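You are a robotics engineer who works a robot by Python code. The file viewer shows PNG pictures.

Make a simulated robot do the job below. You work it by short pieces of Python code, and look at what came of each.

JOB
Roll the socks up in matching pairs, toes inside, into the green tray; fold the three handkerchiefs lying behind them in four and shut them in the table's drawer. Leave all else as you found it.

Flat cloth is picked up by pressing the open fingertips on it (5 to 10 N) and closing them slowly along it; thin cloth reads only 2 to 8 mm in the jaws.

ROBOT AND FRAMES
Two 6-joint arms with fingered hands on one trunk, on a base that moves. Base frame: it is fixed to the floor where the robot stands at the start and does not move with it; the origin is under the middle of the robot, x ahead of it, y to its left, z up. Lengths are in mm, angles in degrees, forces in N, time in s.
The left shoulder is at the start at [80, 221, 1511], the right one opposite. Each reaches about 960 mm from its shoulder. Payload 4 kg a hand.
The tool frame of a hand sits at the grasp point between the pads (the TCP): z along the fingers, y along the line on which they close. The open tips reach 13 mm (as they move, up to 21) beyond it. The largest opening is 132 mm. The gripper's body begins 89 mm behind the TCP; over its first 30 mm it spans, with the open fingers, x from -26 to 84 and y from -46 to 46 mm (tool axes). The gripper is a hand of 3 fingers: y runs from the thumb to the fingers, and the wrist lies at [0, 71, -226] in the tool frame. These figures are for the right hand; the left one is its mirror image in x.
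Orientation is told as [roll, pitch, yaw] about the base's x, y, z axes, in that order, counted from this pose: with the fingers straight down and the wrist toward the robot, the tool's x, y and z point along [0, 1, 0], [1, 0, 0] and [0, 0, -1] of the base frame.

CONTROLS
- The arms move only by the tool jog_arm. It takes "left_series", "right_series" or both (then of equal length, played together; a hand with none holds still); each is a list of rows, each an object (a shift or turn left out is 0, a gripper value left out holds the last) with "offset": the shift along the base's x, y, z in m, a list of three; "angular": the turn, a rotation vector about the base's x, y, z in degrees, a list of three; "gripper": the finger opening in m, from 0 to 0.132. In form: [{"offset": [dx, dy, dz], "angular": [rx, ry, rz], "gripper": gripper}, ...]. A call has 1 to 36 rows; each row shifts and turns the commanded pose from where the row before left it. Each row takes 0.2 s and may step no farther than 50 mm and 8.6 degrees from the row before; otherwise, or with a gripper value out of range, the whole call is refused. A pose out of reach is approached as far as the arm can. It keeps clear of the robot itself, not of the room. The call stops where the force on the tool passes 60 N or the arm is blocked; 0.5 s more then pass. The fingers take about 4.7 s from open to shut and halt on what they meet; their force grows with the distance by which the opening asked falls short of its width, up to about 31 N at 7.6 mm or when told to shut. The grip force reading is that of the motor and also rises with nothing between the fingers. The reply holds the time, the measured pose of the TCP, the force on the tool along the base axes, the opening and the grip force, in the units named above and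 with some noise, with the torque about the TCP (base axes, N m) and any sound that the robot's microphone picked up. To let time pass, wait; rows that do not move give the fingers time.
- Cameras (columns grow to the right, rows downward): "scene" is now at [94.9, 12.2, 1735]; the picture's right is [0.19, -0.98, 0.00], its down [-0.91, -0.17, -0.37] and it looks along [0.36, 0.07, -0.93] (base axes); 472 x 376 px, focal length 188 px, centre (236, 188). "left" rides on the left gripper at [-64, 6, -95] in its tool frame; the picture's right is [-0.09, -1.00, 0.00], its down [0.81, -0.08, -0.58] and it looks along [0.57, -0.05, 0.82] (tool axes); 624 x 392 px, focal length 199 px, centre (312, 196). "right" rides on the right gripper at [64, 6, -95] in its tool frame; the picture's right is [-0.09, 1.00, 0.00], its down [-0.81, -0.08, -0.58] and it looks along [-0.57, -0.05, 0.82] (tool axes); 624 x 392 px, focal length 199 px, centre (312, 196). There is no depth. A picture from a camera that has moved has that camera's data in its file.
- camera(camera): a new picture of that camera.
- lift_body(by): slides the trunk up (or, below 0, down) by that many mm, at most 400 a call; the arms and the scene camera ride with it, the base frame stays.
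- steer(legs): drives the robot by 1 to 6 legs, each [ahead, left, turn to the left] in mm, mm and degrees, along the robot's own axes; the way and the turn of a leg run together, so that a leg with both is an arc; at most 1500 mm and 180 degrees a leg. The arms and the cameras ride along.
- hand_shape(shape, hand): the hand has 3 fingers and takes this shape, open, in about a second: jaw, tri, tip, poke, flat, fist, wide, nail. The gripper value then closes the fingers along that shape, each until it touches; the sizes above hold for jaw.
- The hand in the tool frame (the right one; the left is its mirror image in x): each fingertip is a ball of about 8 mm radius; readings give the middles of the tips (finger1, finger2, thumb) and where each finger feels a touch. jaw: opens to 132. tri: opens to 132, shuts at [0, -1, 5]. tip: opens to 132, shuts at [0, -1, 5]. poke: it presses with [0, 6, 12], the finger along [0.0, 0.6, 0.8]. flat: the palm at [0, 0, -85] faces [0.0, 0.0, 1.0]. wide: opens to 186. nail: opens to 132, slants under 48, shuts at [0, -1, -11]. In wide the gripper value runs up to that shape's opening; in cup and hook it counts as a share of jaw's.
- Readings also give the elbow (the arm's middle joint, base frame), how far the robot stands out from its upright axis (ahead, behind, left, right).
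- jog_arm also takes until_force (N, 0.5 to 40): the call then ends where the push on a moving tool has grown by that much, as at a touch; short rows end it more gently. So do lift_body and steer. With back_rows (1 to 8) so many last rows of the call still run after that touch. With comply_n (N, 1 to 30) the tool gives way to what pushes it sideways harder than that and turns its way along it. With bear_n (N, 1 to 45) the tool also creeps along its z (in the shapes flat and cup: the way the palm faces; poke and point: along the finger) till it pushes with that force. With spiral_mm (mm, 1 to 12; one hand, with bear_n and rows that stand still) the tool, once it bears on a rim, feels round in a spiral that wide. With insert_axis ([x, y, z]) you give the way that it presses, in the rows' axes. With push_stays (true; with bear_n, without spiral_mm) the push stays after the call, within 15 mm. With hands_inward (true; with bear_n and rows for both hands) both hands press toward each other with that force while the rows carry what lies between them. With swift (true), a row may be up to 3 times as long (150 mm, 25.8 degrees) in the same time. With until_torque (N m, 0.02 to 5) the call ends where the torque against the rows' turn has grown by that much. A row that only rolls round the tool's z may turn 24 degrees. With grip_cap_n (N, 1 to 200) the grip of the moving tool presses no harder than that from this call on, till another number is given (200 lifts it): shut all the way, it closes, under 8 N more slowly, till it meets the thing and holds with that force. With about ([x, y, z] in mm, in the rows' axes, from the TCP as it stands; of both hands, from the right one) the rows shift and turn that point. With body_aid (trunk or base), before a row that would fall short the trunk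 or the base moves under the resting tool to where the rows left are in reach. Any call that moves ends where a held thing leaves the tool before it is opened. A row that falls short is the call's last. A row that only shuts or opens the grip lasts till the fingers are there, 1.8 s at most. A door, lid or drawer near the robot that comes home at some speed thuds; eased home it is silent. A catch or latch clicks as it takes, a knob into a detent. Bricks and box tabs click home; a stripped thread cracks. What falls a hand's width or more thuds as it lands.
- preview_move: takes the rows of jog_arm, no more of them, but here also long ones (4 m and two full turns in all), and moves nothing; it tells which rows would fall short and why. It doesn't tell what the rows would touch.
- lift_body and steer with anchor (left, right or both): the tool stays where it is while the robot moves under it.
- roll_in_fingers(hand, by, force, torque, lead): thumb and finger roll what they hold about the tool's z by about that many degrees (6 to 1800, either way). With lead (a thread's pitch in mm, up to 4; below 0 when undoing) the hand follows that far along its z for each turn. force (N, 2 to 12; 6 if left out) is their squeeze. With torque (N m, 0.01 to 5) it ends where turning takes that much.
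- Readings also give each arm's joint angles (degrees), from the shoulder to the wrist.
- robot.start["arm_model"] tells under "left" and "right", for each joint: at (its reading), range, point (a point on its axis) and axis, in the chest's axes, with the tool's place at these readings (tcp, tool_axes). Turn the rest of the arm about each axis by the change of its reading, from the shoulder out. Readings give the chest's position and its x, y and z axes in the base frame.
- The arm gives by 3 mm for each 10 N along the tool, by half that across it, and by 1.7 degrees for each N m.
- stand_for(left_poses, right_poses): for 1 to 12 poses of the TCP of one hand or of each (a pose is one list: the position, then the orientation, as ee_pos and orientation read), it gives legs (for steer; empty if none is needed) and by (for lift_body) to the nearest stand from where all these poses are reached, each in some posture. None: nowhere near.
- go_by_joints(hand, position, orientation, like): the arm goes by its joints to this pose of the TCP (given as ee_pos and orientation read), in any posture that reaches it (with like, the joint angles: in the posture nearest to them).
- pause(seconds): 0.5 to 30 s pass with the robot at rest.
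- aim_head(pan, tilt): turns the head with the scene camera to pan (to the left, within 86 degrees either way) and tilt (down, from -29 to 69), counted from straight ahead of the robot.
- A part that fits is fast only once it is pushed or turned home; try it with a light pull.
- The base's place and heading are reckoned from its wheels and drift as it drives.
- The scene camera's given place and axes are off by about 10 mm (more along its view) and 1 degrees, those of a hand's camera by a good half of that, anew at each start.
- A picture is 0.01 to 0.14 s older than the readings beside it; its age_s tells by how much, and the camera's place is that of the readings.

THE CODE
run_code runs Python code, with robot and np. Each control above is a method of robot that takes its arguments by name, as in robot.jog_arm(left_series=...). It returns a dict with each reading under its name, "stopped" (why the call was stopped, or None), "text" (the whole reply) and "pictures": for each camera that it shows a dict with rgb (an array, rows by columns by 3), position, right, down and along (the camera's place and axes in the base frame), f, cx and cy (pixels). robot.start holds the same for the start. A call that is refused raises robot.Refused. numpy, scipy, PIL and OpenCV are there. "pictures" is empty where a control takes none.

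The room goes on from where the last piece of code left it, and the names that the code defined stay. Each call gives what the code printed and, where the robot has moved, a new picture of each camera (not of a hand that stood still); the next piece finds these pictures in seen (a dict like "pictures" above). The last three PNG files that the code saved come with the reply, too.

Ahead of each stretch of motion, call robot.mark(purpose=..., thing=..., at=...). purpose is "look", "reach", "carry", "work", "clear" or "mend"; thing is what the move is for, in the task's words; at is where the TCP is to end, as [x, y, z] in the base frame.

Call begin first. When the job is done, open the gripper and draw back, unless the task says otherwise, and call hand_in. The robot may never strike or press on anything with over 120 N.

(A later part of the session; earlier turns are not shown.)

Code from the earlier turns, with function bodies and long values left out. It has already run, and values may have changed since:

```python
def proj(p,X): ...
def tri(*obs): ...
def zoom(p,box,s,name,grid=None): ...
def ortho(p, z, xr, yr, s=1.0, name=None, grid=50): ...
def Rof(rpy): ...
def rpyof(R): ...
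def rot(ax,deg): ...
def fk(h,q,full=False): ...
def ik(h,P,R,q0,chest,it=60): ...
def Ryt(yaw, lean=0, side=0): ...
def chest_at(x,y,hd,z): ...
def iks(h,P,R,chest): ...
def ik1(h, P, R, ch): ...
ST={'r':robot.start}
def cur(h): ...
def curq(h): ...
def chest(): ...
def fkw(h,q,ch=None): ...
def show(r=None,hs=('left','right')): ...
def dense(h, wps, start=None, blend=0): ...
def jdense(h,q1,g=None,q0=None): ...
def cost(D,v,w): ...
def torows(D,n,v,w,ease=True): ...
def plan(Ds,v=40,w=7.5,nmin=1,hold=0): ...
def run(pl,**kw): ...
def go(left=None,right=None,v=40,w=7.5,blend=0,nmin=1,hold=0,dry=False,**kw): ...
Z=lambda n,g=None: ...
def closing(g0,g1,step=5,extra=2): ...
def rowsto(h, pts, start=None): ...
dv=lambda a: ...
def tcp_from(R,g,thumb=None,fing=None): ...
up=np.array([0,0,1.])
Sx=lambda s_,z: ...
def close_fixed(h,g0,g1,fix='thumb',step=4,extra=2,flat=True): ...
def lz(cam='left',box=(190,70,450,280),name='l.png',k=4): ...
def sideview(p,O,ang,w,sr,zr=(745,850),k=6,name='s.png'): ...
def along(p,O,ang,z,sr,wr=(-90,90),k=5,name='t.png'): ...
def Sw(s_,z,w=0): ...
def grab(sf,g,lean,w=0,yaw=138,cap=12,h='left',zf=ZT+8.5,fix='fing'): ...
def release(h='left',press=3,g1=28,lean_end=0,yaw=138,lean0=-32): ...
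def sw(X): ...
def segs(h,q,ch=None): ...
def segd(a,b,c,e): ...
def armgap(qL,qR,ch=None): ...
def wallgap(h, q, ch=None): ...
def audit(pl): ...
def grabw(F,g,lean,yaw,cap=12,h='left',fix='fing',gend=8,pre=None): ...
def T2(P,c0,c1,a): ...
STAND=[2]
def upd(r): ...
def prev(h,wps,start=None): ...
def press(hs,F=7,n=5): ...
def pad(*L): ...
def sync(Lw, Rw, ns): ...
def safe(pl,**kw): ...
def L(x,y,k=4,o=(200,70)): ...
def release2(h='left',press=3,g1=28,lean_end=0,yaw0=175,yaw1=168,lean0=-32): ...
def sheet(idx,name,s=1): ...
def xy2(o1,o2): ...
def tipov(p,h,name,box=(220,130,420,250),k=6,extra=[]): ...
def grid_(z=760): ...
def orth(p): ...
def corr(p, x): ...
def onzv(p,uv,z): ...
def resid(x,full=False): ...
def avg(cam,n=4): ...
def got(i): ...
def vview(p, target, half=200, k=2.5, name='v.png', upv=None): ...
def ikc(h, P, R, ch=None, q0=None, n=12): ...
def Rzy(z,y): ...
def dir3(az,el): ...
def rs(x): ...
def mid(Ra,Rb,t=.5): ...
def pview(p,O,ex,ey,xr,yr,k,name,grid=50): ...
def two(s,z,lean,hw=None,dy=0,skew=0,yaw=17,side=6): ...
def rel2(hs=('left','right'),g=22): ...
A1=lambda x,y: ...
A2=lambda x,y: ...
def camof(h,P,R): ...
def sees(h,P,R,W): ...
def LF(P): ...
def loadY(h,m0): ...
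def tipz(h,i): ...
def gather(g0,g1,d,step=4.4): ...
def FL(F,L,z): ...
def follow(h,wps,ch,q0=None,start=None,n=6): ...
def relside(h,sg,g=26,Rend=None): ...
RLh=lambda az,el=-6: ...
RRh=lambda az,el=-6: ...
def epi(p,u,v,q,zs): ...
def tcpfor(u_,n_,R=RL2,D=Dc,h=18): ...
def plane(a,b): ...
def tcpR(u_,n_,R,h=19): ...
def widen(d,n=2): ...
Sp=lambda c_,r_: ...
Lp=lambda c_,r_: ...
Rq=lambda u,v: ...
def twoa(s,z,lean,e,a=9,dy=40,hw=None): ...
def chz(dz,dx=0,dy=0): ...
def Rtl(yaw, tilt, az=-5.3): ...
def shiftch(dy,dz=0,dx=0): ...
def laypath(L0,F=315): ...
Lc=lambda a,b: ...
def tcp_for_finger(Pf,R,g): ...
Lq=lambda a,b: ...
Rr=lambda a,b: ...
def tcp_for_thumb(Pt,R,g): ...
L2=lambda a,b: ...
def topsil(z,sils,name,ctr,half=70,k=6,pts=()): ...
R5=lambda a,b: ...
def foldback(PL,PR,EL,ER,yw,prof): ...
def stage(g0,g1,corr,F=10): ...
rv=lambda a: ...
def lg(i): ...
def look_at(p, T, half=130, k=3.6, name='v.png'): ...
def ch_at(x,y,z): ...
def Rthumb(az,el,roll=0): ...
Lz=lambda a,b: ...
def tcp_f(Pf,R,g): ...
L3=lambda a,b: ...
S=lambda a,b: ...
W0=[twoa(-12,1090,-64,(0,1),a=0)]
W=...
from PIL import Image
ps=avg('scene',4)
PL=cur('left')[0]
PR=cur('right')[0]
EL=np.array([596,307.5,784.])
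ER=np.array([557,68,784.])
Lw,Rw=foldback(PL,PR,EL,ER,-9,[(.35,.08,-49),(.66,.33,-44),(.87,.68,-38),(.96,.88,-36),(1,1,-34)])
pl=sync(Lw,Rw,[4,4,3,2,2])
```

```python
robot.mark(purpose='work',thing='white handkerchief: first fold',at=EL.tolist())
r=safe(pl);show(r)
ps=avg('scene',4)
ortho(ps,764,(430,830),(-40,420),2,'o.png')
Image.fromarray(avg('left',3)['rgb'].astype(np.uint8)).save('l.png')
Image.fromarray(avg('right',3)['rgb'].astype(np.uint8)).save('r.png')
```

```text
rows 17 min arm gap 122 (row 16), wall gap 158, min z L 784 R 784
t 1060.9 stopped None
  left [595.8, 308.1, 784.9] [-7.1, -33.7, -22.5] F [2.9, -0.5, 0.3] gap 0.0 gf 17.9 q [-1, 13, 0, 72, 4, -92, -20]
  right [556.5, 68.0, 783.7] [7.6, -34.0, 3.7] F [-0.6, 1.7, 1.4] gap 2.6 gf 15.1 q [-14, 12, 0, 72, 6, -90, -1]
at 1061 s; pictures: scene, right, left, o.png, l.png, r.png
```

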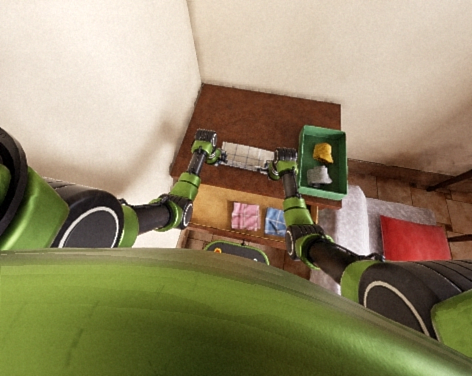

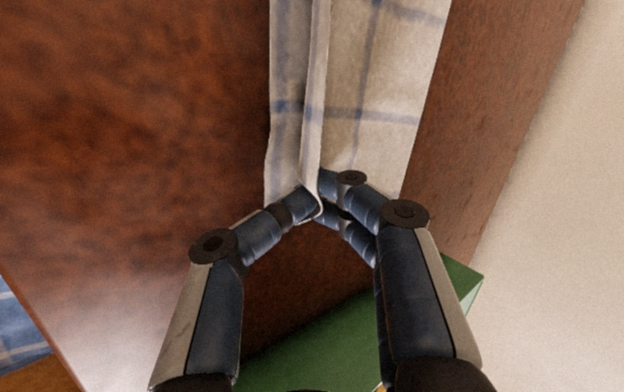

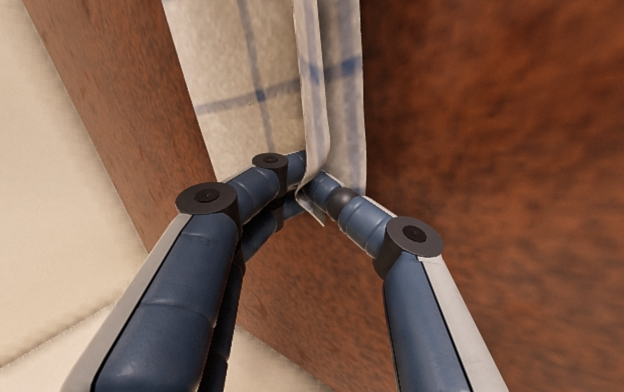

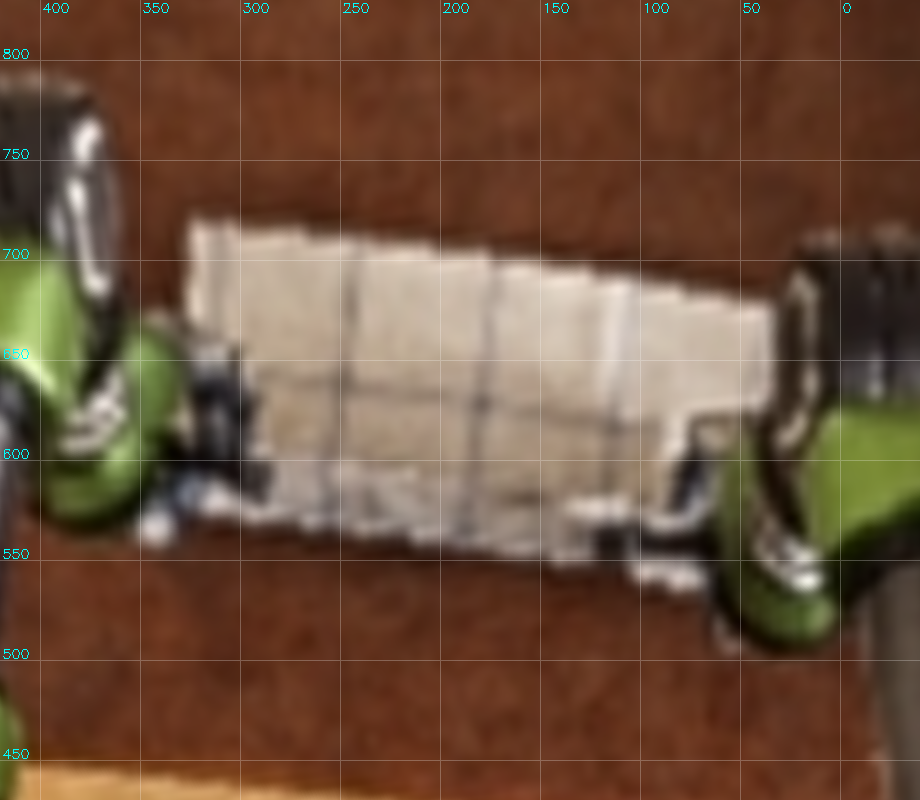

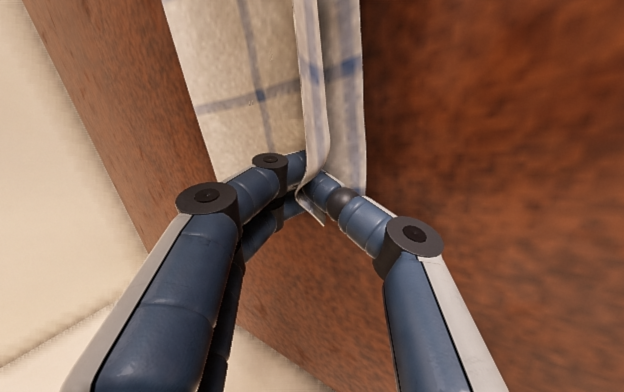

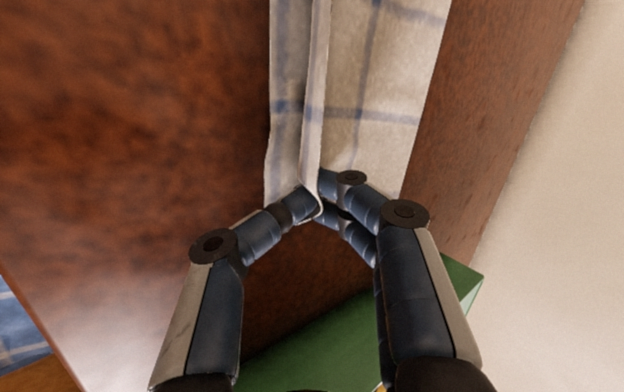

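```python
robot.mark(purpose='clear',thing='white handkerchief',at=(EL+[-32,28,64]).tolist())
r=rel2();show(r)
ps=avg('scene',4)
ortho(ps,764,(430,830),(-40,420),2,'o.png')
pL=avg('left',3);pR=avg('right',3)
ortho(pL,764,(480,780),(0,380),2.4,'l.png')
ortho(pR,764,(480,780),(0,380),2.4,'r.png')
```

```text
t 1062.8 stopped None
  left [566.5, 338.7, 848.3] [-7.1, -33.7, -22.5] F [3.0, 0.8, -0.4] gap 24.2 gf 0.1 q [3, 7, 0, 90, 3, -105, -23]
  right [522.5, 43.3, 847.6] [7.6, -34.0, 3.7] F [-0.7, 1.0, 0.3] gap 22.7 gf 0.0 q [-11, 6, 0, 92, 6, -103, -3]
at 1063 s; pictures: scene, right, left, o.png, l.png, r.png
```

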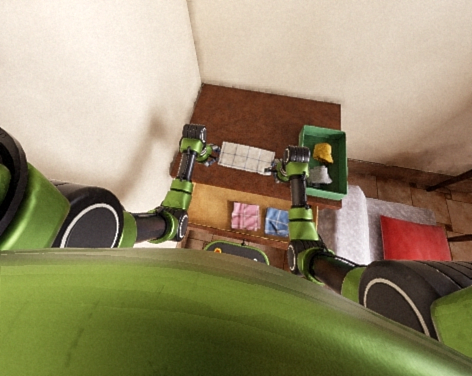

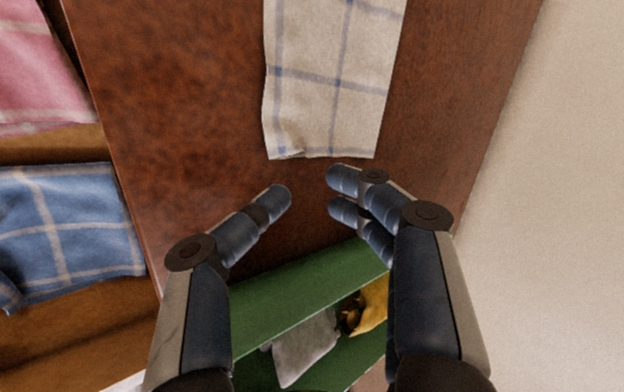

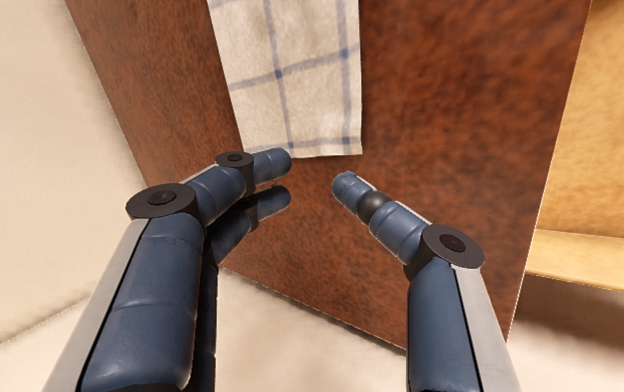

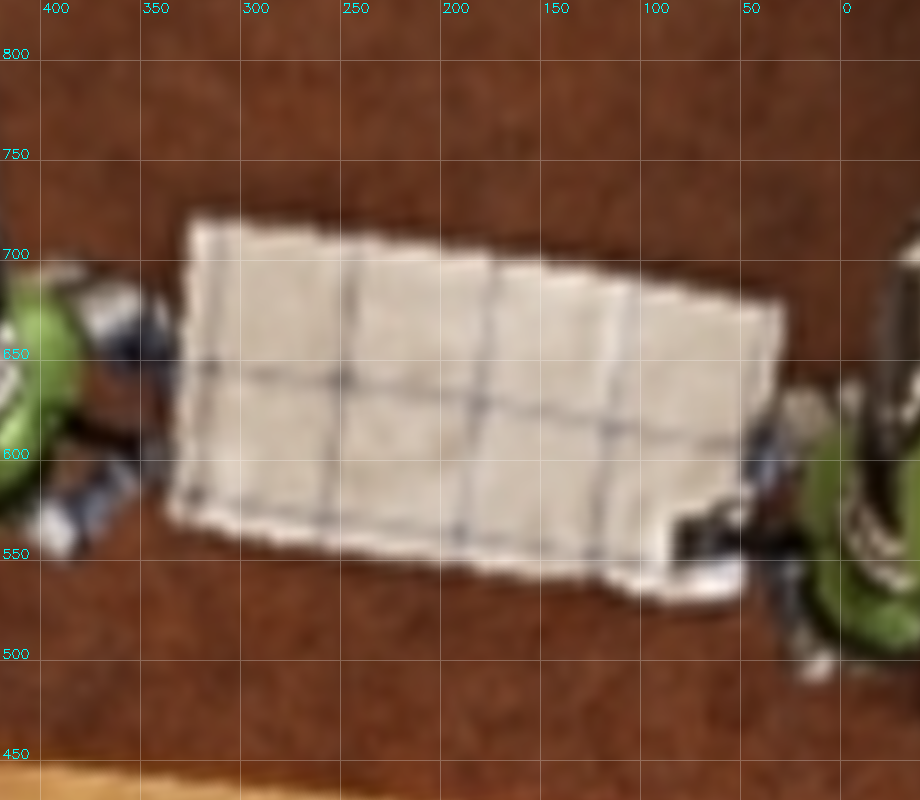

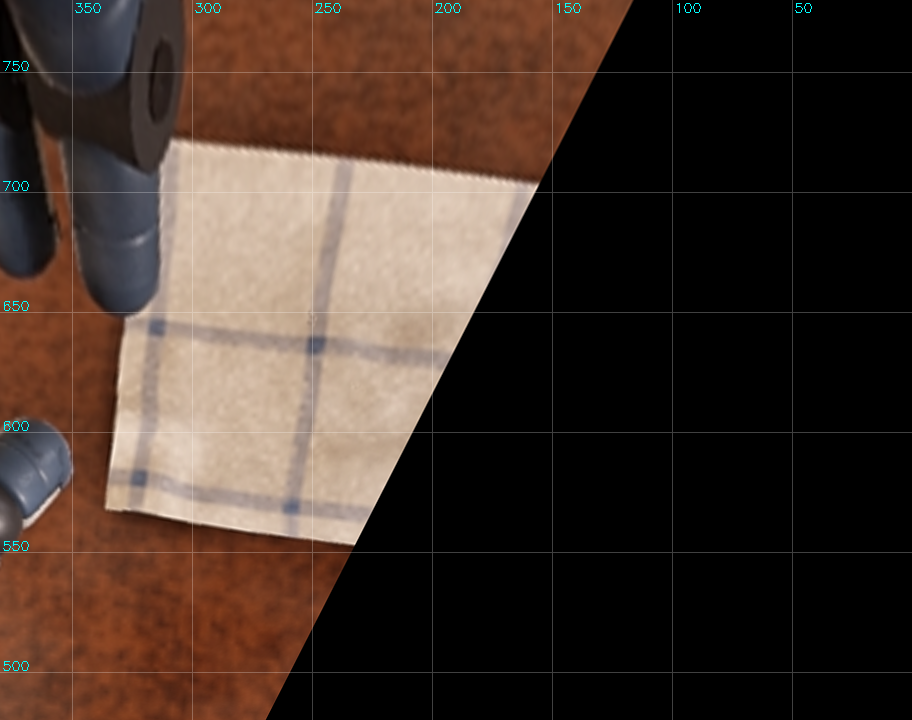

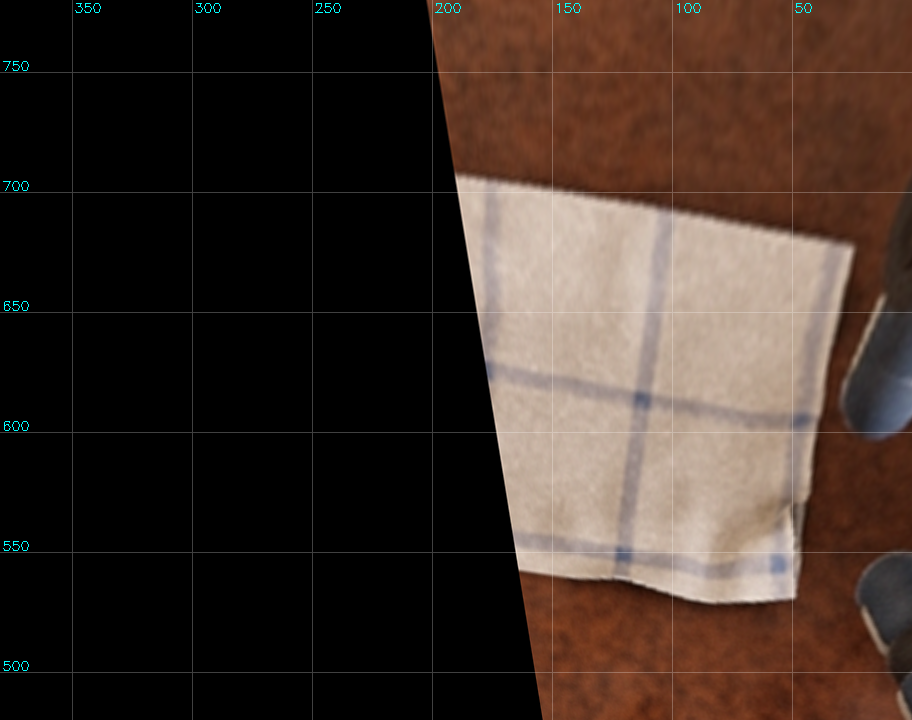

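```python
print([ (j['at'],j['range']) for j in robot.start['arm_model']['left']['joints']] if 'joints' in robot.start['arm_model']['left'] else robot.start['arm_model']['left'].keys())
Pm=np.array([626,181,777.]);yawW=-97.3
Rm=Ryt(yawW,-1.2,0)
print('chest',chest()[0])
W=[(np.array([600,270,872.]),Rtl(-58,22)),(Pm+up*92,Rm)]
print(follow('left',W,chest()))
c2=shiftch(0,-65)
W2=[(Pm+up*27,Rm),(Pm,Rm),(Pm+up*160,Rm)]
o=follow('left',W2,c2,q0=np.array(follow('left',W,chest())[-1][0],float),start=(Pm+up*27,Rm));print(o)
def layW(L0,F=316):
    Y=-95.3
    W=[(FL(470,(L0+240)/2+40,938),Ryt(Y,0,-6)),(FL(F+6,L0-15,905),Ryt(Y,0,-10))]
    for dl,z,le in [(2,784,0),(5,765,3),(27,745,8),(62,730,14),(96,707,19),(127,685,24),(150,666,28),(163,654,31)]:
        W.append((FL(F,L0-dl,z),Ryt(Y,le,-5*max(0,1-dl/100))))
    return W
W3=layW(495)
o3=follow('left',W3,c2,q0=np.array(o[-1][0],float),start=(Pm+up*160,Rm))
for a in o3: print(a,round(wallgap('left',np.array(a[0],float),c2)))
ps=avg('scene',4)
ortho(ps,630,(150,520),(-200,560),1.3,'o.png')
```

```text
dict_keys(['at', 'range', 'point', 'axis', 'slides', 'tcp', 'tool_axes'])
chest [ -13.7  204.3 1436.5]
[([-17, 19, 0, 78, -29, -109, -36], True, 6), ([-23, 41, 0, 41, -36, -98, -68], True, 7)]
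[([-23, 41, 0, 41, -36, -97, -68], True, 18), ([-23, 44, 0, 31, -35, -92, -64], True, 18), ([-23, 40, 0, 66, -40, -115, -83], False, 0)]
([-11, 10, 0, 113, -47, -115, -100], False, 0) 158
([-2, -19, 0, 136, -42, -105, -99], False, 0) 106
([1, -20, 0, 117, -40, -91, -91], True, 13) 93
([-2, -20, 0, 113, -43, -91, -86], True, 24) 101
([-11, -18, 0, 107, -48, -96, -78], True, 19) 126
([-22, -14, 0, 99, -51, -104, -71], True, 11) 137
([-30, -8, 0, 88, -51, -110, -64], True, 5) 150
([-37, -2, 0, 76, -51, -114, -56], True, 1) 158
([-41, 4, 0, 63, -49, -115, -49], False, 0) 158
([-44, 9, 0, 53, -48, -115, -44], False, 0) 158
at 1063 s; pictures: o.png
```

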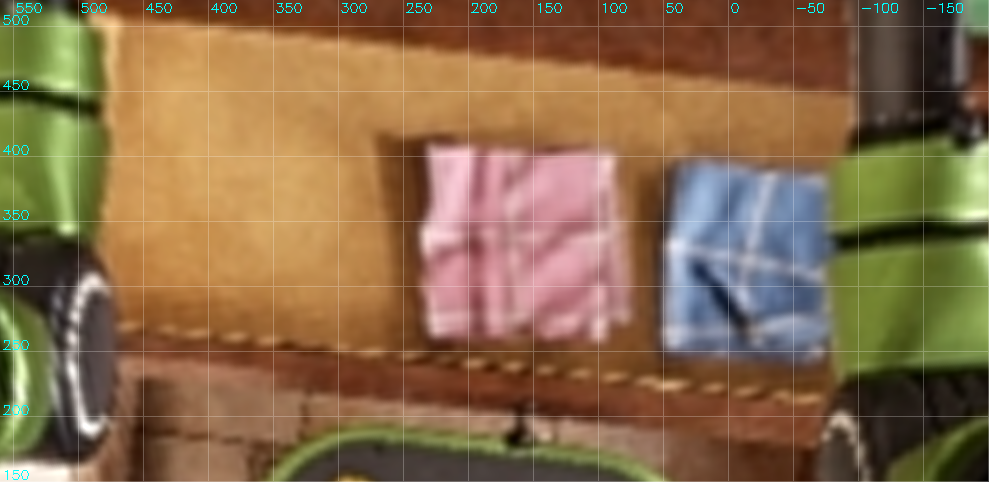

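```python
print(robot.start['arm_model']['left']['range'])
def layonly(L0,F=316,s0=-10,s1=0,lend=31):
    Y=-95.3
    W=[(FL(F+6,L0-15,905),Ryt(Y,0,s0))]
    for dl,z,le in [(2,784,0),(5,765,3),(27,745,8),(62,730,14),(96,707,19),(127,685,24),(150,666,28),(163,654,31)]:
        W.append((FL(F,L0-dl,z),Ryt(Y,le*lend/31,s1-5*max(0,1-dl/100))))
    W.append((FL(F,L0-163-48,690),Ryt(Y,lend-4,s1)));W.append((FL(F,L0-163-45,760),Ryt(Y,lend-14,s1-4)))
    return W
W=layonly(495)
for h in('left','right'):
  for y in (-10,60,130,204):
    for z in (1311,1371,1436):
        c=ch_at(-13.7,y,z)
        q0=np.array([-2,-19,0,120,-42,-95,-95.]) if h=='left' else np.array([30,0,0,100,30,-100,-90.])
        q,ok,m=ik(h,*W[1],q0,c,200)
        q,ok,m=ik(h,*W[0],q,c,200)
        o=follow(h,W,c,q0=q,start=W[0],n=3)
        print(h,y,z,[a[2] if a[1] else -1 for a in o],o[1][0],o[-3][0])
```

```text
[[-107.0, 107.0], [-66.0, 124.0], [0.0, 0.0], [2.0, 147.0], [-164.0, 164.0], [-115.0, 115.0], [-172.0, 172.0]]
left -10 1311 [12, 17, 30, 31, 33, 36, 29, 23, 19, 10, 11] [44, -9, 0, 118, -26, -77, -133] [-11, -16, 0, 90, -68, -96, -71]
left -10 1371 [19, 25, 39, 41, 43, 41, 33, 27, 23, 15, 16] [44, -10, 0, 109, -27, -68, -128] [-11, -11, 0, 75, -68, -92, -61]
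left -10 1436 [27, 34, 50, 53, 52, 46, 38, 32, 28, 20, 21] [44, -10, 0, 98, -30, -59, -122] [-11, -3, 0, 54, -68, -87, -49]
left 60 1311 [7, 12, 25, 27, 30, 22, 15, 10, 7, -1, -1] [33, -15, 0, 123, -31, -82, -123] [-25, -12, 0, 87, -64, -108, -66]
left 60 1371 [14, 20, 34, 37, 36, 27, 20, 15, 12, 4, 5] [33, -16, 0, 114, -32, -73, -117] [-25, -7, 0, 71, -61, -103, -56]
left 60 1436 [23, 29, 46, 49, 42, 33, 26, 21, 19, 12, 11] [33, -15, 0, 102, -35, -64, -111] [-25, 1, 0, 48, -59, -96, -43]
left 130 1311 [4, 9, 22, 25, 17, 10, 4, 0, -1, -1, -1] [18, -19, 0, 126, -36, -89, -111] [-35, -5, 0, 81, -59, -115, -61]
left 130 1371 [11, 17, 31, 32, 23, 15, 9, 6, 4, -1, -1] [18, -20, 0, 117, -37, -81, -105] [-35, -1, 0, 65, -55, -111, -51]
left 130 1436 [20, 27, 43, 39, 29, 21, 16, 14, 14, 6, 3] [18, -19, 0, 105, -39, -72, -98] [-35, 10, 0, 37, -51, -101, -37]
left 204 1311 [1, 6, 16, 13, 5, -1, -1, -1, -1, -1, -1] [1, -20, 0, 127, -41, -99, -98] [-44, 3, 0, 72, -54, -115, -55]
left 204 1371 [10, 15, 24, 19, 11, 5, 1, -1, -1, -1, -1] [1, -20, 0, 117, -40, -91, -91] [-44, 9, 0, 53, -48, -115, -44]
left 204 1436 [19, 24, 32, 26, 18, 12, 10, 10, -1, 6, -1] [1, -20, 0, 106, -40, -83, -85] [-44, 22, 0, 19, -43, -101, -28]
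right -10 1311 [17, -1, -1, -1, -1, -1, -1, -1, -1, -1, -1] [-71, 66, 0, 2, 15, -29, 149] [-42, 41, 0, 19, 97, -44, -172]
right -10 1371 [-1, -1, -1, -1, -1, -1, -1, -1, -1, -1, -1] [-71, 57, 0, 10, 14, -28, 149] [-58, 36, 0, 8, 124, -38, 37]
right -10 1436 [-1, -1, -1, -1, -1, -1, -1, -1, -1, -1, -1] [-71, 57, 0, 2, 12, -20, 152] [-58, 36, 0, 2, 140, -39, 20]
right 60 1311 [18, 19, 24, 28, 33, 41, 49, 52, 54, 56, 42] [-69, 47, 0, 38, 15, -46, 149] [-52, 9, 0, 64, 81, -37, 87]
right 60 1371 [19, -1, -1, -1, 31, 43, 46, 44, 40, 50, 51] [-69, 63, 0, 2, 27, -20, 135] [-52, 16, 0, 42, 100, -38, 63]
right 60 1436 [-1, -1, -1, -1, -1, -1, -1, -1, -1, -1, -1] [-68, 44, 0, 27, 12, -31, -172] [-32, 42, 0, 10, 98, -57, -172]
right 130 1311 [20, 20, 24, 28, 34, 43, 54, 58, 61, 59, 43] [-65, 32, 0, 64, 15, -58, 149] [-44, 1, 0, 73, 78, -45, 87]
right 130 1371 [21, 22, 28, 33, 42, 50, 54, 57, 54, 61, 54] [-65, 33, 0, 52, 17, -48, 145] [-44, 7, 0, 56, 91, -44, 70]
right 130 1436 [23, 24, 18, 23, 33, 39, 35, 25, -1, -1, -1] [-65, 41, 0, 26, 25, -31, 135] [-44, 27, 0, 7, 117, -51, 32]
right 204 1311 [23, 23, 27, 30, 37, 47, 59, 62, 60, 52, 37] [-61, 21, 0, 81, 17, -65, 146] [-34, -5, 0, 80, 77, -55, 85]
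right 204 1371 [24, 26, 30, 35, 45, 57, 62, 65, 62, 56, 48] [-61, 21, 0, 71, 19, -56, 143] [-34, 0, 0, 64, 85, -53, 71]
right 204 1436 [27, 28, 37, 44, 52, 55, 50, 42, 34, 45, 58] [-61, 23, 0, 57, 22, -44, 137] [-34, 11, 0, 36, 98, -54, 49]
at 1063 s; pictures: none, as the robot has not moved
```

```python
for dy in (-145,-175,-205):
  for dz in (0,-35,-65):
    c=shiftch(dy,dz)
    q,ok,m=ik('left',Pm+up*60,Rm,np.array([-10,30,0,50,-36,-90,-80.]),c,200)
    W=[(Pm,Rm),(Pm+up*160,Rm),(FL(470,380,938),Ryt(-95.3,0,-6))]+layonly(495,322)
    o=follow('left',W,c,q0=q,start=(Pm+up*60,Rm),n=3)
    print(dy,dz,[a[2] if a[1] else -1 for a in o],o[0][0],o[1][0],o[-3][0],round(min(wallgap('left',np.array(a[0],float),c) for a in o)))
print(ST['r'].get('text'))
```

```text
-145 0 [28, 11, 10, 21, 32, 48, 49, 41, 33, 27, 23, 21, 13, 13] [-9, 38, 0, 30, -39, -79, -70] [-9, 30, 0, 71, -40, -104, -91] [-23, 5, 0, 44, -60, -94, -43] 93
-145 -35 [22, 7, 6, 16, 26, 41, 45, 38, 30, 23, 19, 16, 9, 9] [-9, 33, 0, 45, -38, -86, -76] [-9, 31, 0, 76, -41, -108, -94] [-23, -1, 0, 59, -61, -99, -51] 89
-145 -65 [18, 3, 3, 12, 22, 36, 39, 35, 28, 21, 16, 13, 6, 6] [-9, 31, 0, 54, -38, -91, -80] [-9, 32, 0, 79, -42, -112, -97] [-23, -5, 0, 69, -62, -102, -57] 90
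-175 0 [29, 12, 12, 23, 34, 50, 53, 46, 38, 31, 27, 24, 17, 17] [-6, 36, 0, 34, -40, -78, -73] [-6, 30, 0, 72, -40, -103, -93] [-17, 3, 0, 46, -64, -91, -46] 89
-175 -35 [23, 8, 8, 18, 28, 44, 47, 43, 35, 28, 23, 20, 13, 13] [-6, 32, 0, 47, -39, -85, -79] [-6, 31, 0, 77, -41, -107, -97] [-17, -3, 0, 61, -64, -95, -54] 91
-175 -65 [19, 5, 5, 14, 24, 38, 41, 40, 33, 26, 21, 18, 10, 11] [-6, 30, 0, 55, -39, -90, -83] [-6, 32, 0, 80, -42, -110, -100] [-17, -6, 0, 70, -65, -97, -59] 91
-205 0 [30, 14, 14, 26, 36, 53, 56, 51, 44, 36, 31, 28, 21, 21] [-3, 35, 0, 36, -40, -77, -76] [-3, 29, 0, 73, -40, -101, -96] [-11, 1, 0, 48, -68, -87, -48] 94
-205 -35 [25, 10, 10, 21, 31, 46, 49, 48, 41, 34, 28, 25, 17, 18] [-3, 31, 0, 49, -39, -84, -82] [-3, 30, 0, 78, -40, -105, -99] [-11, -4, 0, 62, -67, -90, -56] 91
-205 -65 [21, 6, 7, 17, 27, 41, 43, 45, 38, 31, 26, 23, 15, 15] [-3, 30, 0, 56, -39, -89, -86] [-3, 31, 0, 81, -41, -109, -102] [-11, -7, 0, 71, -67, -92, -61] 91
time: 1062.8
left_ee_pos: [566.5, 338.7, 848.3]
left_orientation: [-7.1, -33.7, -22.5]
left_wrist_force: [3.0, 0.8, -0.4]
left_moment: [-0.11, 0.43, -0.17]
left_finger_gap: 24.2
left_grip_force: 0.1
left_shape: jaw
left_fingertips: [[-11.7, 18.5, 4.6], [12.1, 19.0, 5.1], [-0.3, -20.4, 4.1]]
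left_joint angles: [3.0, 7.1, 0.0, 90.2, 3.1, -105.1, -22.7]
left_elbow: [171.0, 410.0, 1069.0]
right_ee_pos: [522.5, 43.3, 847.6]
right_orientation: [7.6, -34.0, 3.7]
right_wrist_force: [-0.7, 1.0, 0.3]
right_moment: [-0.13, 0.0, -0.08]
right_finger_gap: 22.7
right_grip_force: 0.0
right_shape: jaw
right_fingertips: [[12.1, 18.8, 7.2], [-11.9, 19.5, 4.8], [0.8, -19.8, 3.8]]
right_joint angles: [-10.9, 5.7, 0.0, 91.7, 6.1, -103.4, -2.6]
right_elbow: [113.0, -18.0, 1067.0]
left joints allow a turn about the tool's z of: [140.0, -190.0]
right joints allow a turn about the tool's z of: [170.0, -160.0]
trunk travel left (down, up): [-689.0, 151.0]
robot x, y, heading: [-15.4, 202.3, -6.4]
stands out: [600.0, 290.0, 300.0, 300.0]
chest position: [-13.7, 204.3, 1436.5]
chest axes: [[0.9938, -0.1114, -0.0023], [0.1114, 0.9938, -0.0002], [0.0023, 0.0, 1.0]]
head pan, tilt: [10.7, 68.2]
at 1063 s; pictures: none, as the robot has not moved
```

```python
eLr=dv(-6.4+90)
Pa=Pm+up*92+eLr*175
Lw=[(np.array([598,346,866.]),Rtl(-56,21)),(Pa,Rm,70)]
Lw[0]=Lw[0]+(70,)
Rw=[(np.array([505,32,905.]),Ryt(4,-44,-3)),(np.array([480,15,965.]),Ryt(0,-54,0))]
print(follow('left',[w[:2] for w in Lw],chest()));print(follow('right',Rw,chest()))
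pl=sync(Lw,Rw,[6,7])
print(max(np.linalg.norm(r_['angular']) for r_ in pl['left_series']))
robot.mark(purpose='reach',thing='white handkerchief: middle of the strip',at=(Pm+up*92).tolist())
r=safe(pl);show(r)
if not r['stopped']:
    r=upd(robot.steer(legs=[[0,-175,0]]));STAND[0]+=1;show(r);print(r['robot x, y, heading'])
pL=avg('left',4)
ortho(pL,764,(500,760),(0,360),2.6,'l.png')
ps=avg('scene',4)
ortho(ps,630,(150,520),(-200,600),1.2,'o.png')
```

```text
[([-8, 16, 0, 82, -30, -107, -42], True, 7), ([-6, 30, 0, 60, -39, -94, -86], True, 9)]
[([-12, -2, 0, 108, 3, -102, 3], True, 12), ([-14, -10, 0, 122, -2, -98, 7], True, 14)]
6.565651195897472
rows 15 min arm gap 179 (row 1), wall gap 148, min z L 849 R 850
t 1066.3 stopped None
  left [645.6, 355.0, 869.1] [-0.1, -1.3, -97.1] F [0.1, -0.2, -0.3] gap 69.1 gf 0.0 q [-6, 30, 0, 61, -39, -94, -86]
  right [479.6, 14.6, 965.4] [-0.3, -53.8, 0.0] F [-1.4, 1.0, 0.2] gap 22.7 gf 0.0 q [-14, -10, 0, 123, -2, -99, 7]
t 1068.3 stopped None
  left [625.8, 178.4, 869.6] [0.0, -1.2, -97.2] F [0.5, 0.2, -0.3] gap 69.1 gf 0.2 q [-6, 30, 0, 61, -39, -94, -86]
  right [458.8, -161.8, 965.3] [-0.2, -53.8, -0.2] F [-1.3, 1.0, 1.1] gap 22.7 gf 0.1 q [-14, -10, 0, 123, -2, -99, 7]
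[-36.0, 30.8, -6.5]
at 1068 s; pictures: scene, right, left, l.png, o.png
```

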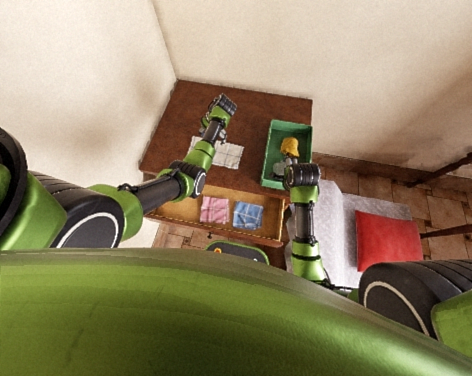

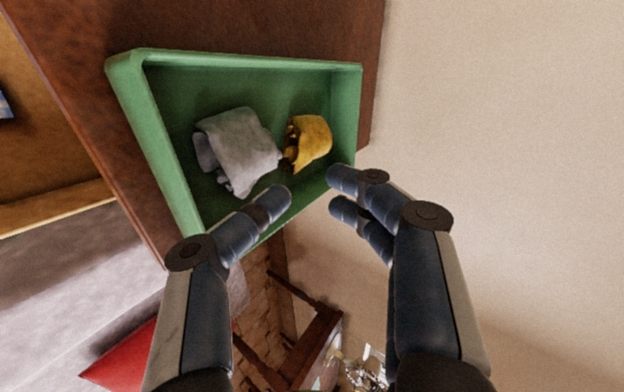

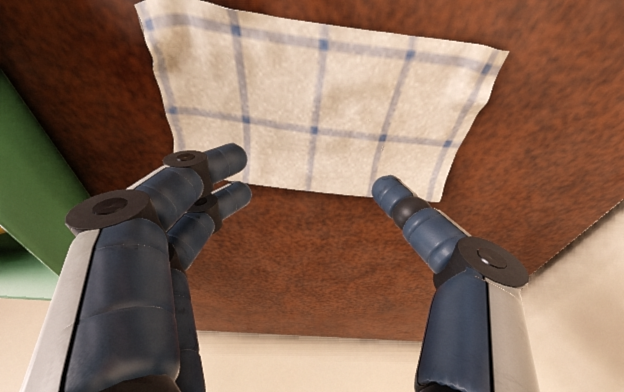

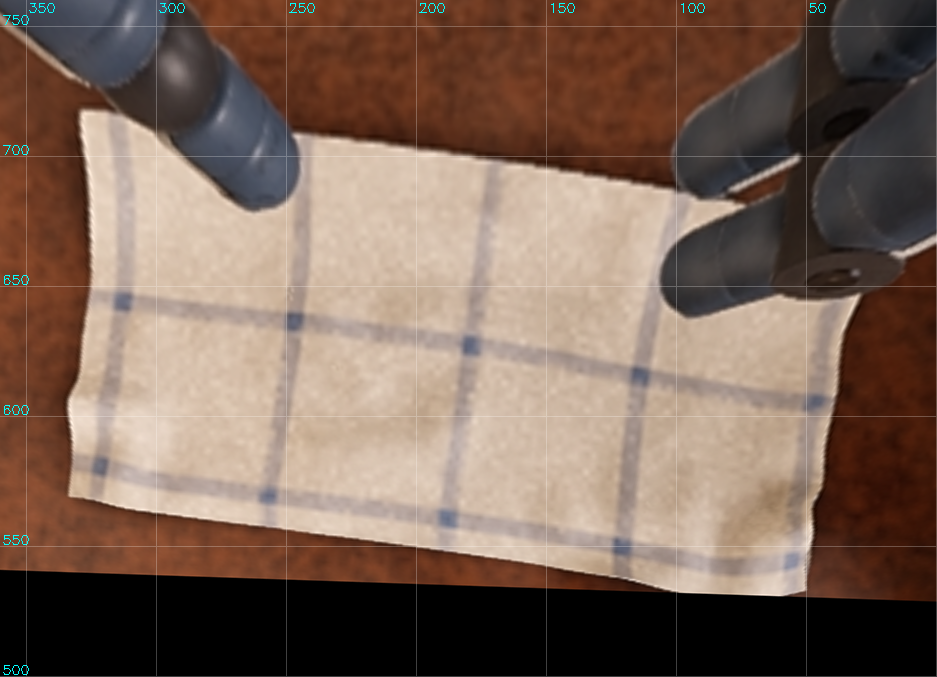

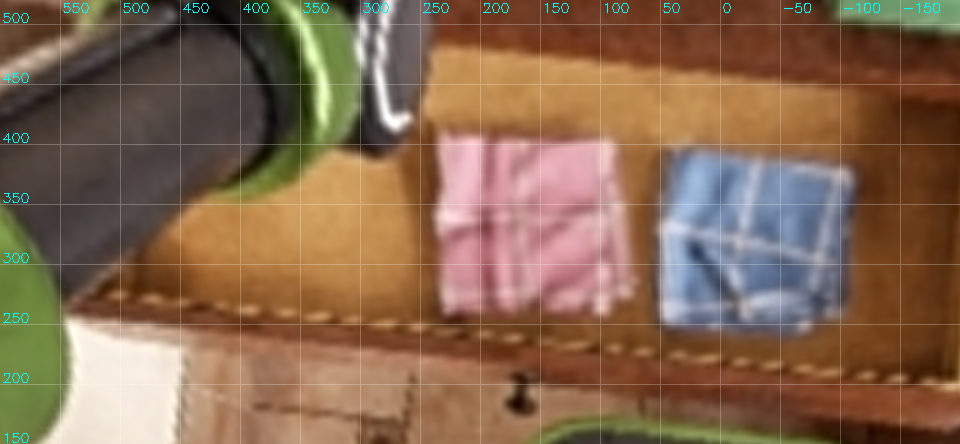

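```python
r=upd(robot.camera(camera='left'))
mL0=np.array(ST['r']['left_moment']);print(mL0,ST['r']['left_wrist_force'])
Pm=np.array([623,181,777.]);yawW=-97.3
dd=-dv(yawW);axl=dv(yawW+90)
robot.mark(purpose='reach',thing='white handkerchief: middle of the strip',at=Pm.tolist())
P0,R0=cur('left')
pts=[(P0+(Pm-P0)*t,Rm,None) for t in (.15,.42,.7,.88,.97,1)]
r=upd(robot.jog_arm(left_series=rowsto('left',pts)));show(r,('left',))
r=press(['left'],8);show(r,('left',));print(loadY('left',mL0),[tipz('left',i).tolist() for i in (0,1,2)])
```

```text
[-0.03  0.08  0.02] [0.5, 0.2, -0.3]
t 1070.0 stopped None
  left [623.2, 182.0, 776.3] [0.1, -1.3, -97.2] F [0.4, -0.3, 0.5] gap 69.1 gf 0.0 q [-6, 36, 0, 35, -40, -78, -73]
t 1071.3 stopped None
  left [623.6, 182.2, 774.8] [0.1, -0.7, -97.1] F [-0.4, -0.4, 8.1] gap 69.3 gf 0.1 q [-6, 36, 0, 33, -40, -78, -72]
(8.1, array([ -0., -43.])) [[606.7, 141.5, 770.3], [630.0, 137.8, 769.8], [629.2, 225.9, 770.0]]
at 1071 s; pictures: scene, left
```

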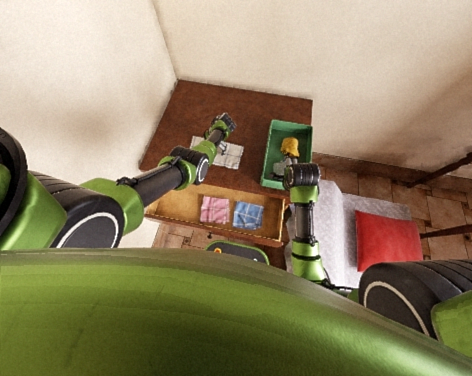

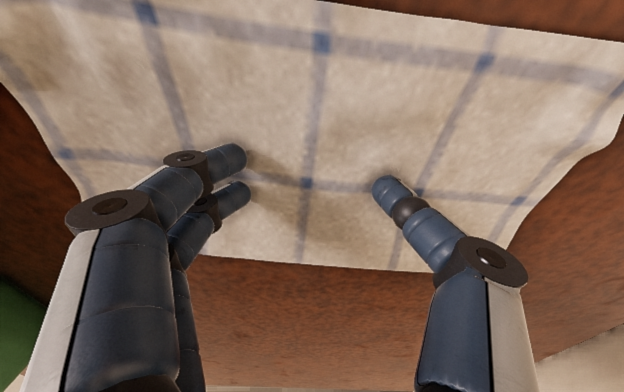

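```python
robot.mark(purpose='work',thing='white handkerchief: pinch up the middle',at=Pm.tolist())
rows=Z(4);rows[0]['angular']=(axl*0.6).tolist()
r=upd(robot.jog_arm(left_series=rows,bear_n=10));show(r,('left',));print(loadY('left',mL0),[tipz('left',i).tolist() for i in (0,1,2)])
```

```text
t 1072.2 stopped None
  left [623.7, 182.1, 774.6] [0.1, -0.2, -97.0] F [-1.6, -0.5, 9.8] gap 69.7 gf 0.2 q [-7, 37, 0, 32, -41, -78, -72]
(9.8, array([  4., -27.])) [[606.8, 141.4, 769.7], [630.2, 137.8, 769.3], [629.3, 225.8, 770.1]]
at 1072 s; pictures: scene
```

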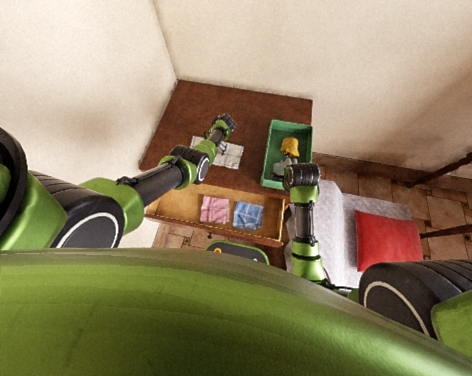

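```python
rows=Z(4);rows[0]['angular']=(axl*0.4).tolist()
r=upd(robot.jog_arm(left_series=rows,bear_n=10));show(r,('left',));print(loadY('left',mL0),[tipz('left',i).tolist() for i in (0,1,2)])
```

```text
t 1073.4 stopped None
  left [624.0, 181.9, 774.7] [0.0, -0.4, -97.5] F [-1.1, 0.4, 10.2] gap 70.4 gf 0.0 q [-7, 37, 0, 32, -41, -77, -72]
(10.2, array([-5., 15.])) [[606.8, 141.4, 770.0], [630.1, 137.5, 769.5], [630.0, 225.6, 770.1]]
at 1073 s; pictures: scene
```

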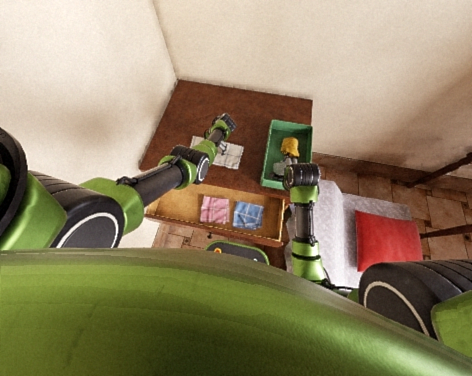

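```python
stage(70,57,-0.15)
pL=avg('left',3);Image.fromarray(pL['rgb']).resize((1248,784),Image.LANCZOS).save('l.png')
```

```text
57 F 8.6 c [-5. -3.] gap 28.6 Fxy [-0.8, -2.2] [[610.5, 168.6, 769.4], [634.3, 164.4, 769.8], [627.0, 205.5, 771.9]]
at 1075 s; pictures: scene, left, l.png
```

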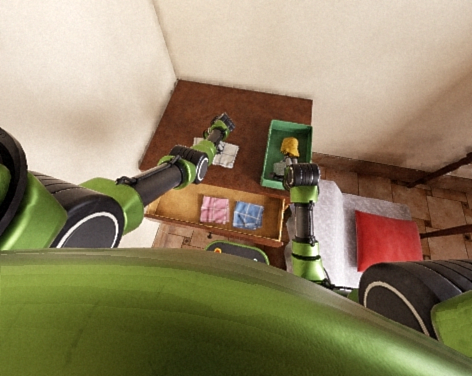

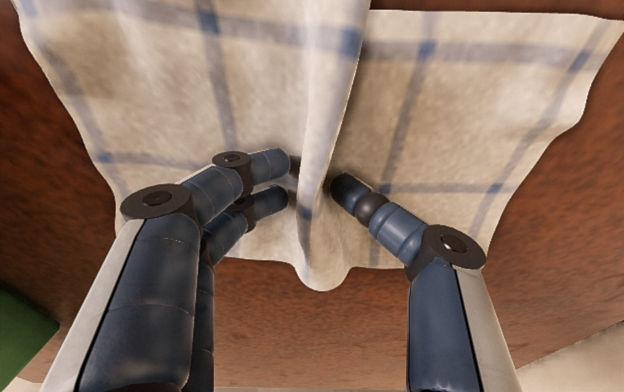

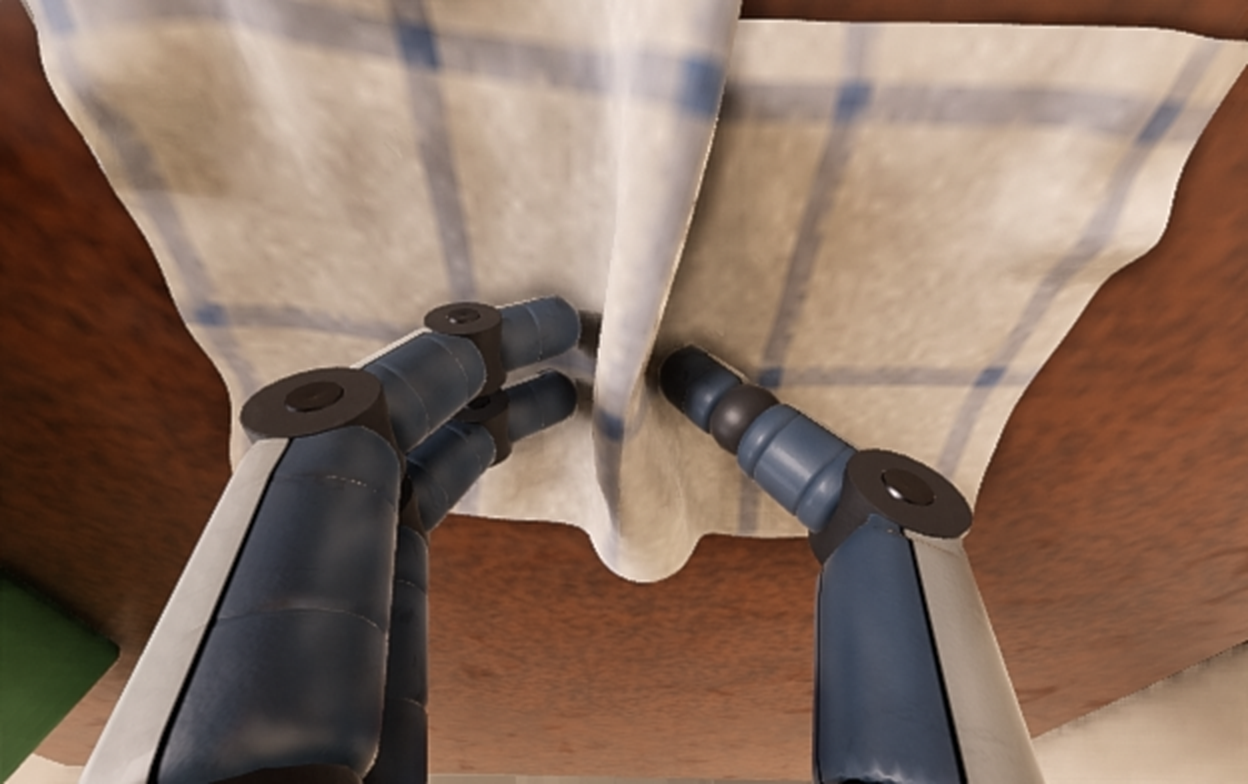

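```python
rows=closing(57,0,6,3)
rows[3]['angular']=(axl*-0.3).tolist();rows[6]['angular']=(axl*-0.4).tolist()
r=upd(robot.jog_arm(left_series=rows,bear_n=7,grip_cap_n=18));show(r,('left',));print(loadY('left',mL0),[tipz('left',i).tolist() for i in (0,1,2)])
pL=avg('left',3);Image.fromarray(pL['rgb']).resize((1248,784),Image.LANCZOS).save('l.png')
```

```text
t 1080.5 stopped None
  left [624.6, 188.1, 772.4] [0.3, -1.2, -97.1] F [-0.3, 0.1, 7.0] gap 8.4 gf 17.6 q [-6, 36, 0, 33, -40, -77, -73]
(7.0, array([-3.,  2.])) [[611.8, 182.5, 769.7], [636.1, 179.1, 769.5], [626.1, 193.7, 771.3]]
at 1081 s; pictures: scene, left, l.png
```

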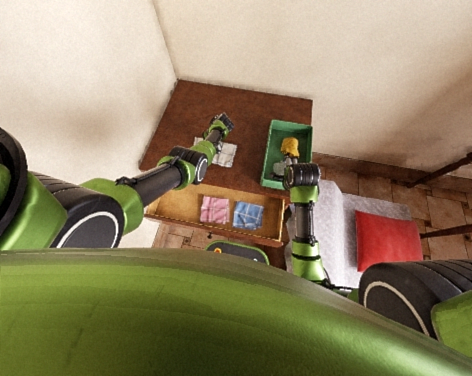

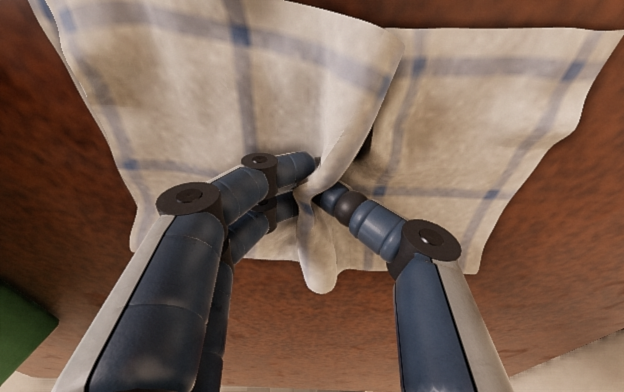

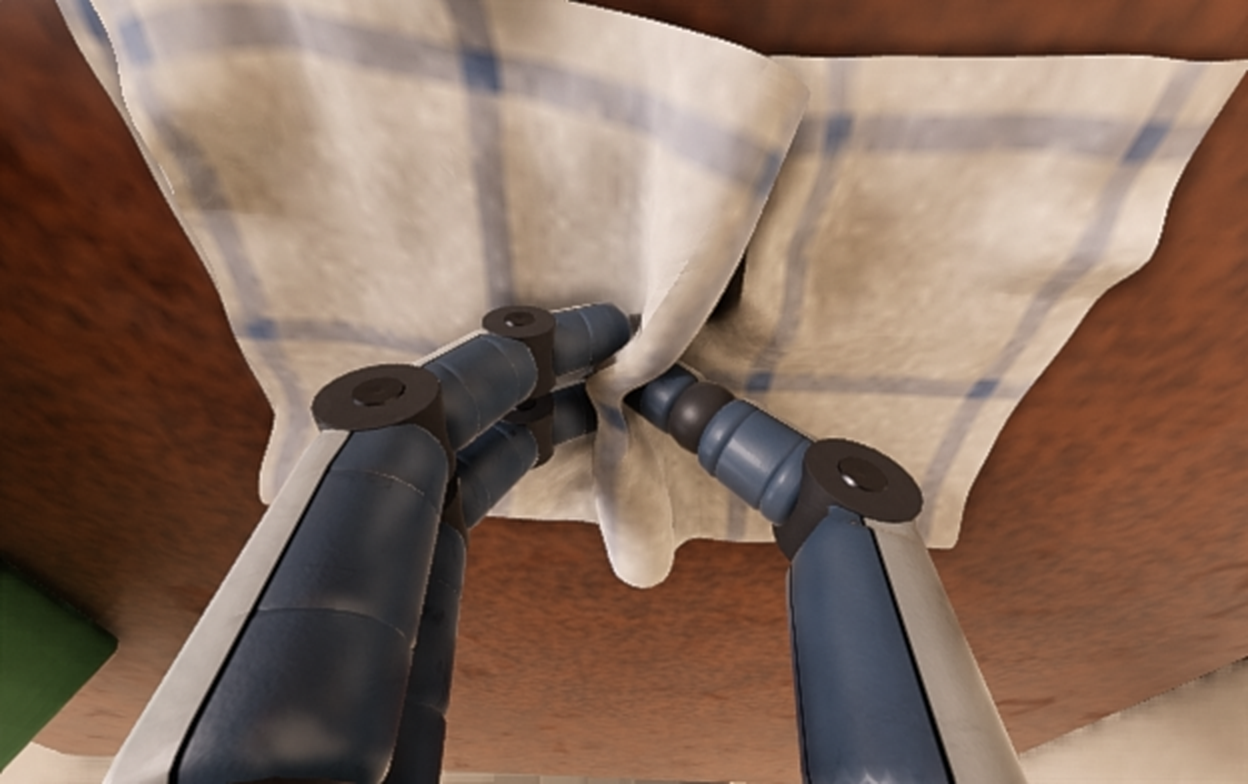

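```python
P0,R0=cur('left')
robot.mark(purpose='work',thing='white handkerchief: second fold',at=(P0+up*152).tolist())
rows=[{'offset':[0,0,d/1000]} for d in (5,8,11,14,16,18,20,20,20,18)]
r=upd(robot.jog_arm(left_series=rows));show(r,('left',))
pL=avg('left',3);Image.fromarray(pL['rgb']).resize((1248,784),Image.LANCZOS).save('l.png')
ps=avg('scene',4)
vview(ps,cur('left')[0]-up*70,half=170,k=2.5,name='v.png')
```

```text
t 1083.1 stopped None
  left [623.7, 188.5, 919.4] [0.2, -1.1, -97.1] F [0.4, 0.0, -0.8] gap 5.1 gf 18.3 q [-6, 29, 0, 71, -40, -101, -92]
at 1084 s; pictures: scene, left, l.png, v.png
```

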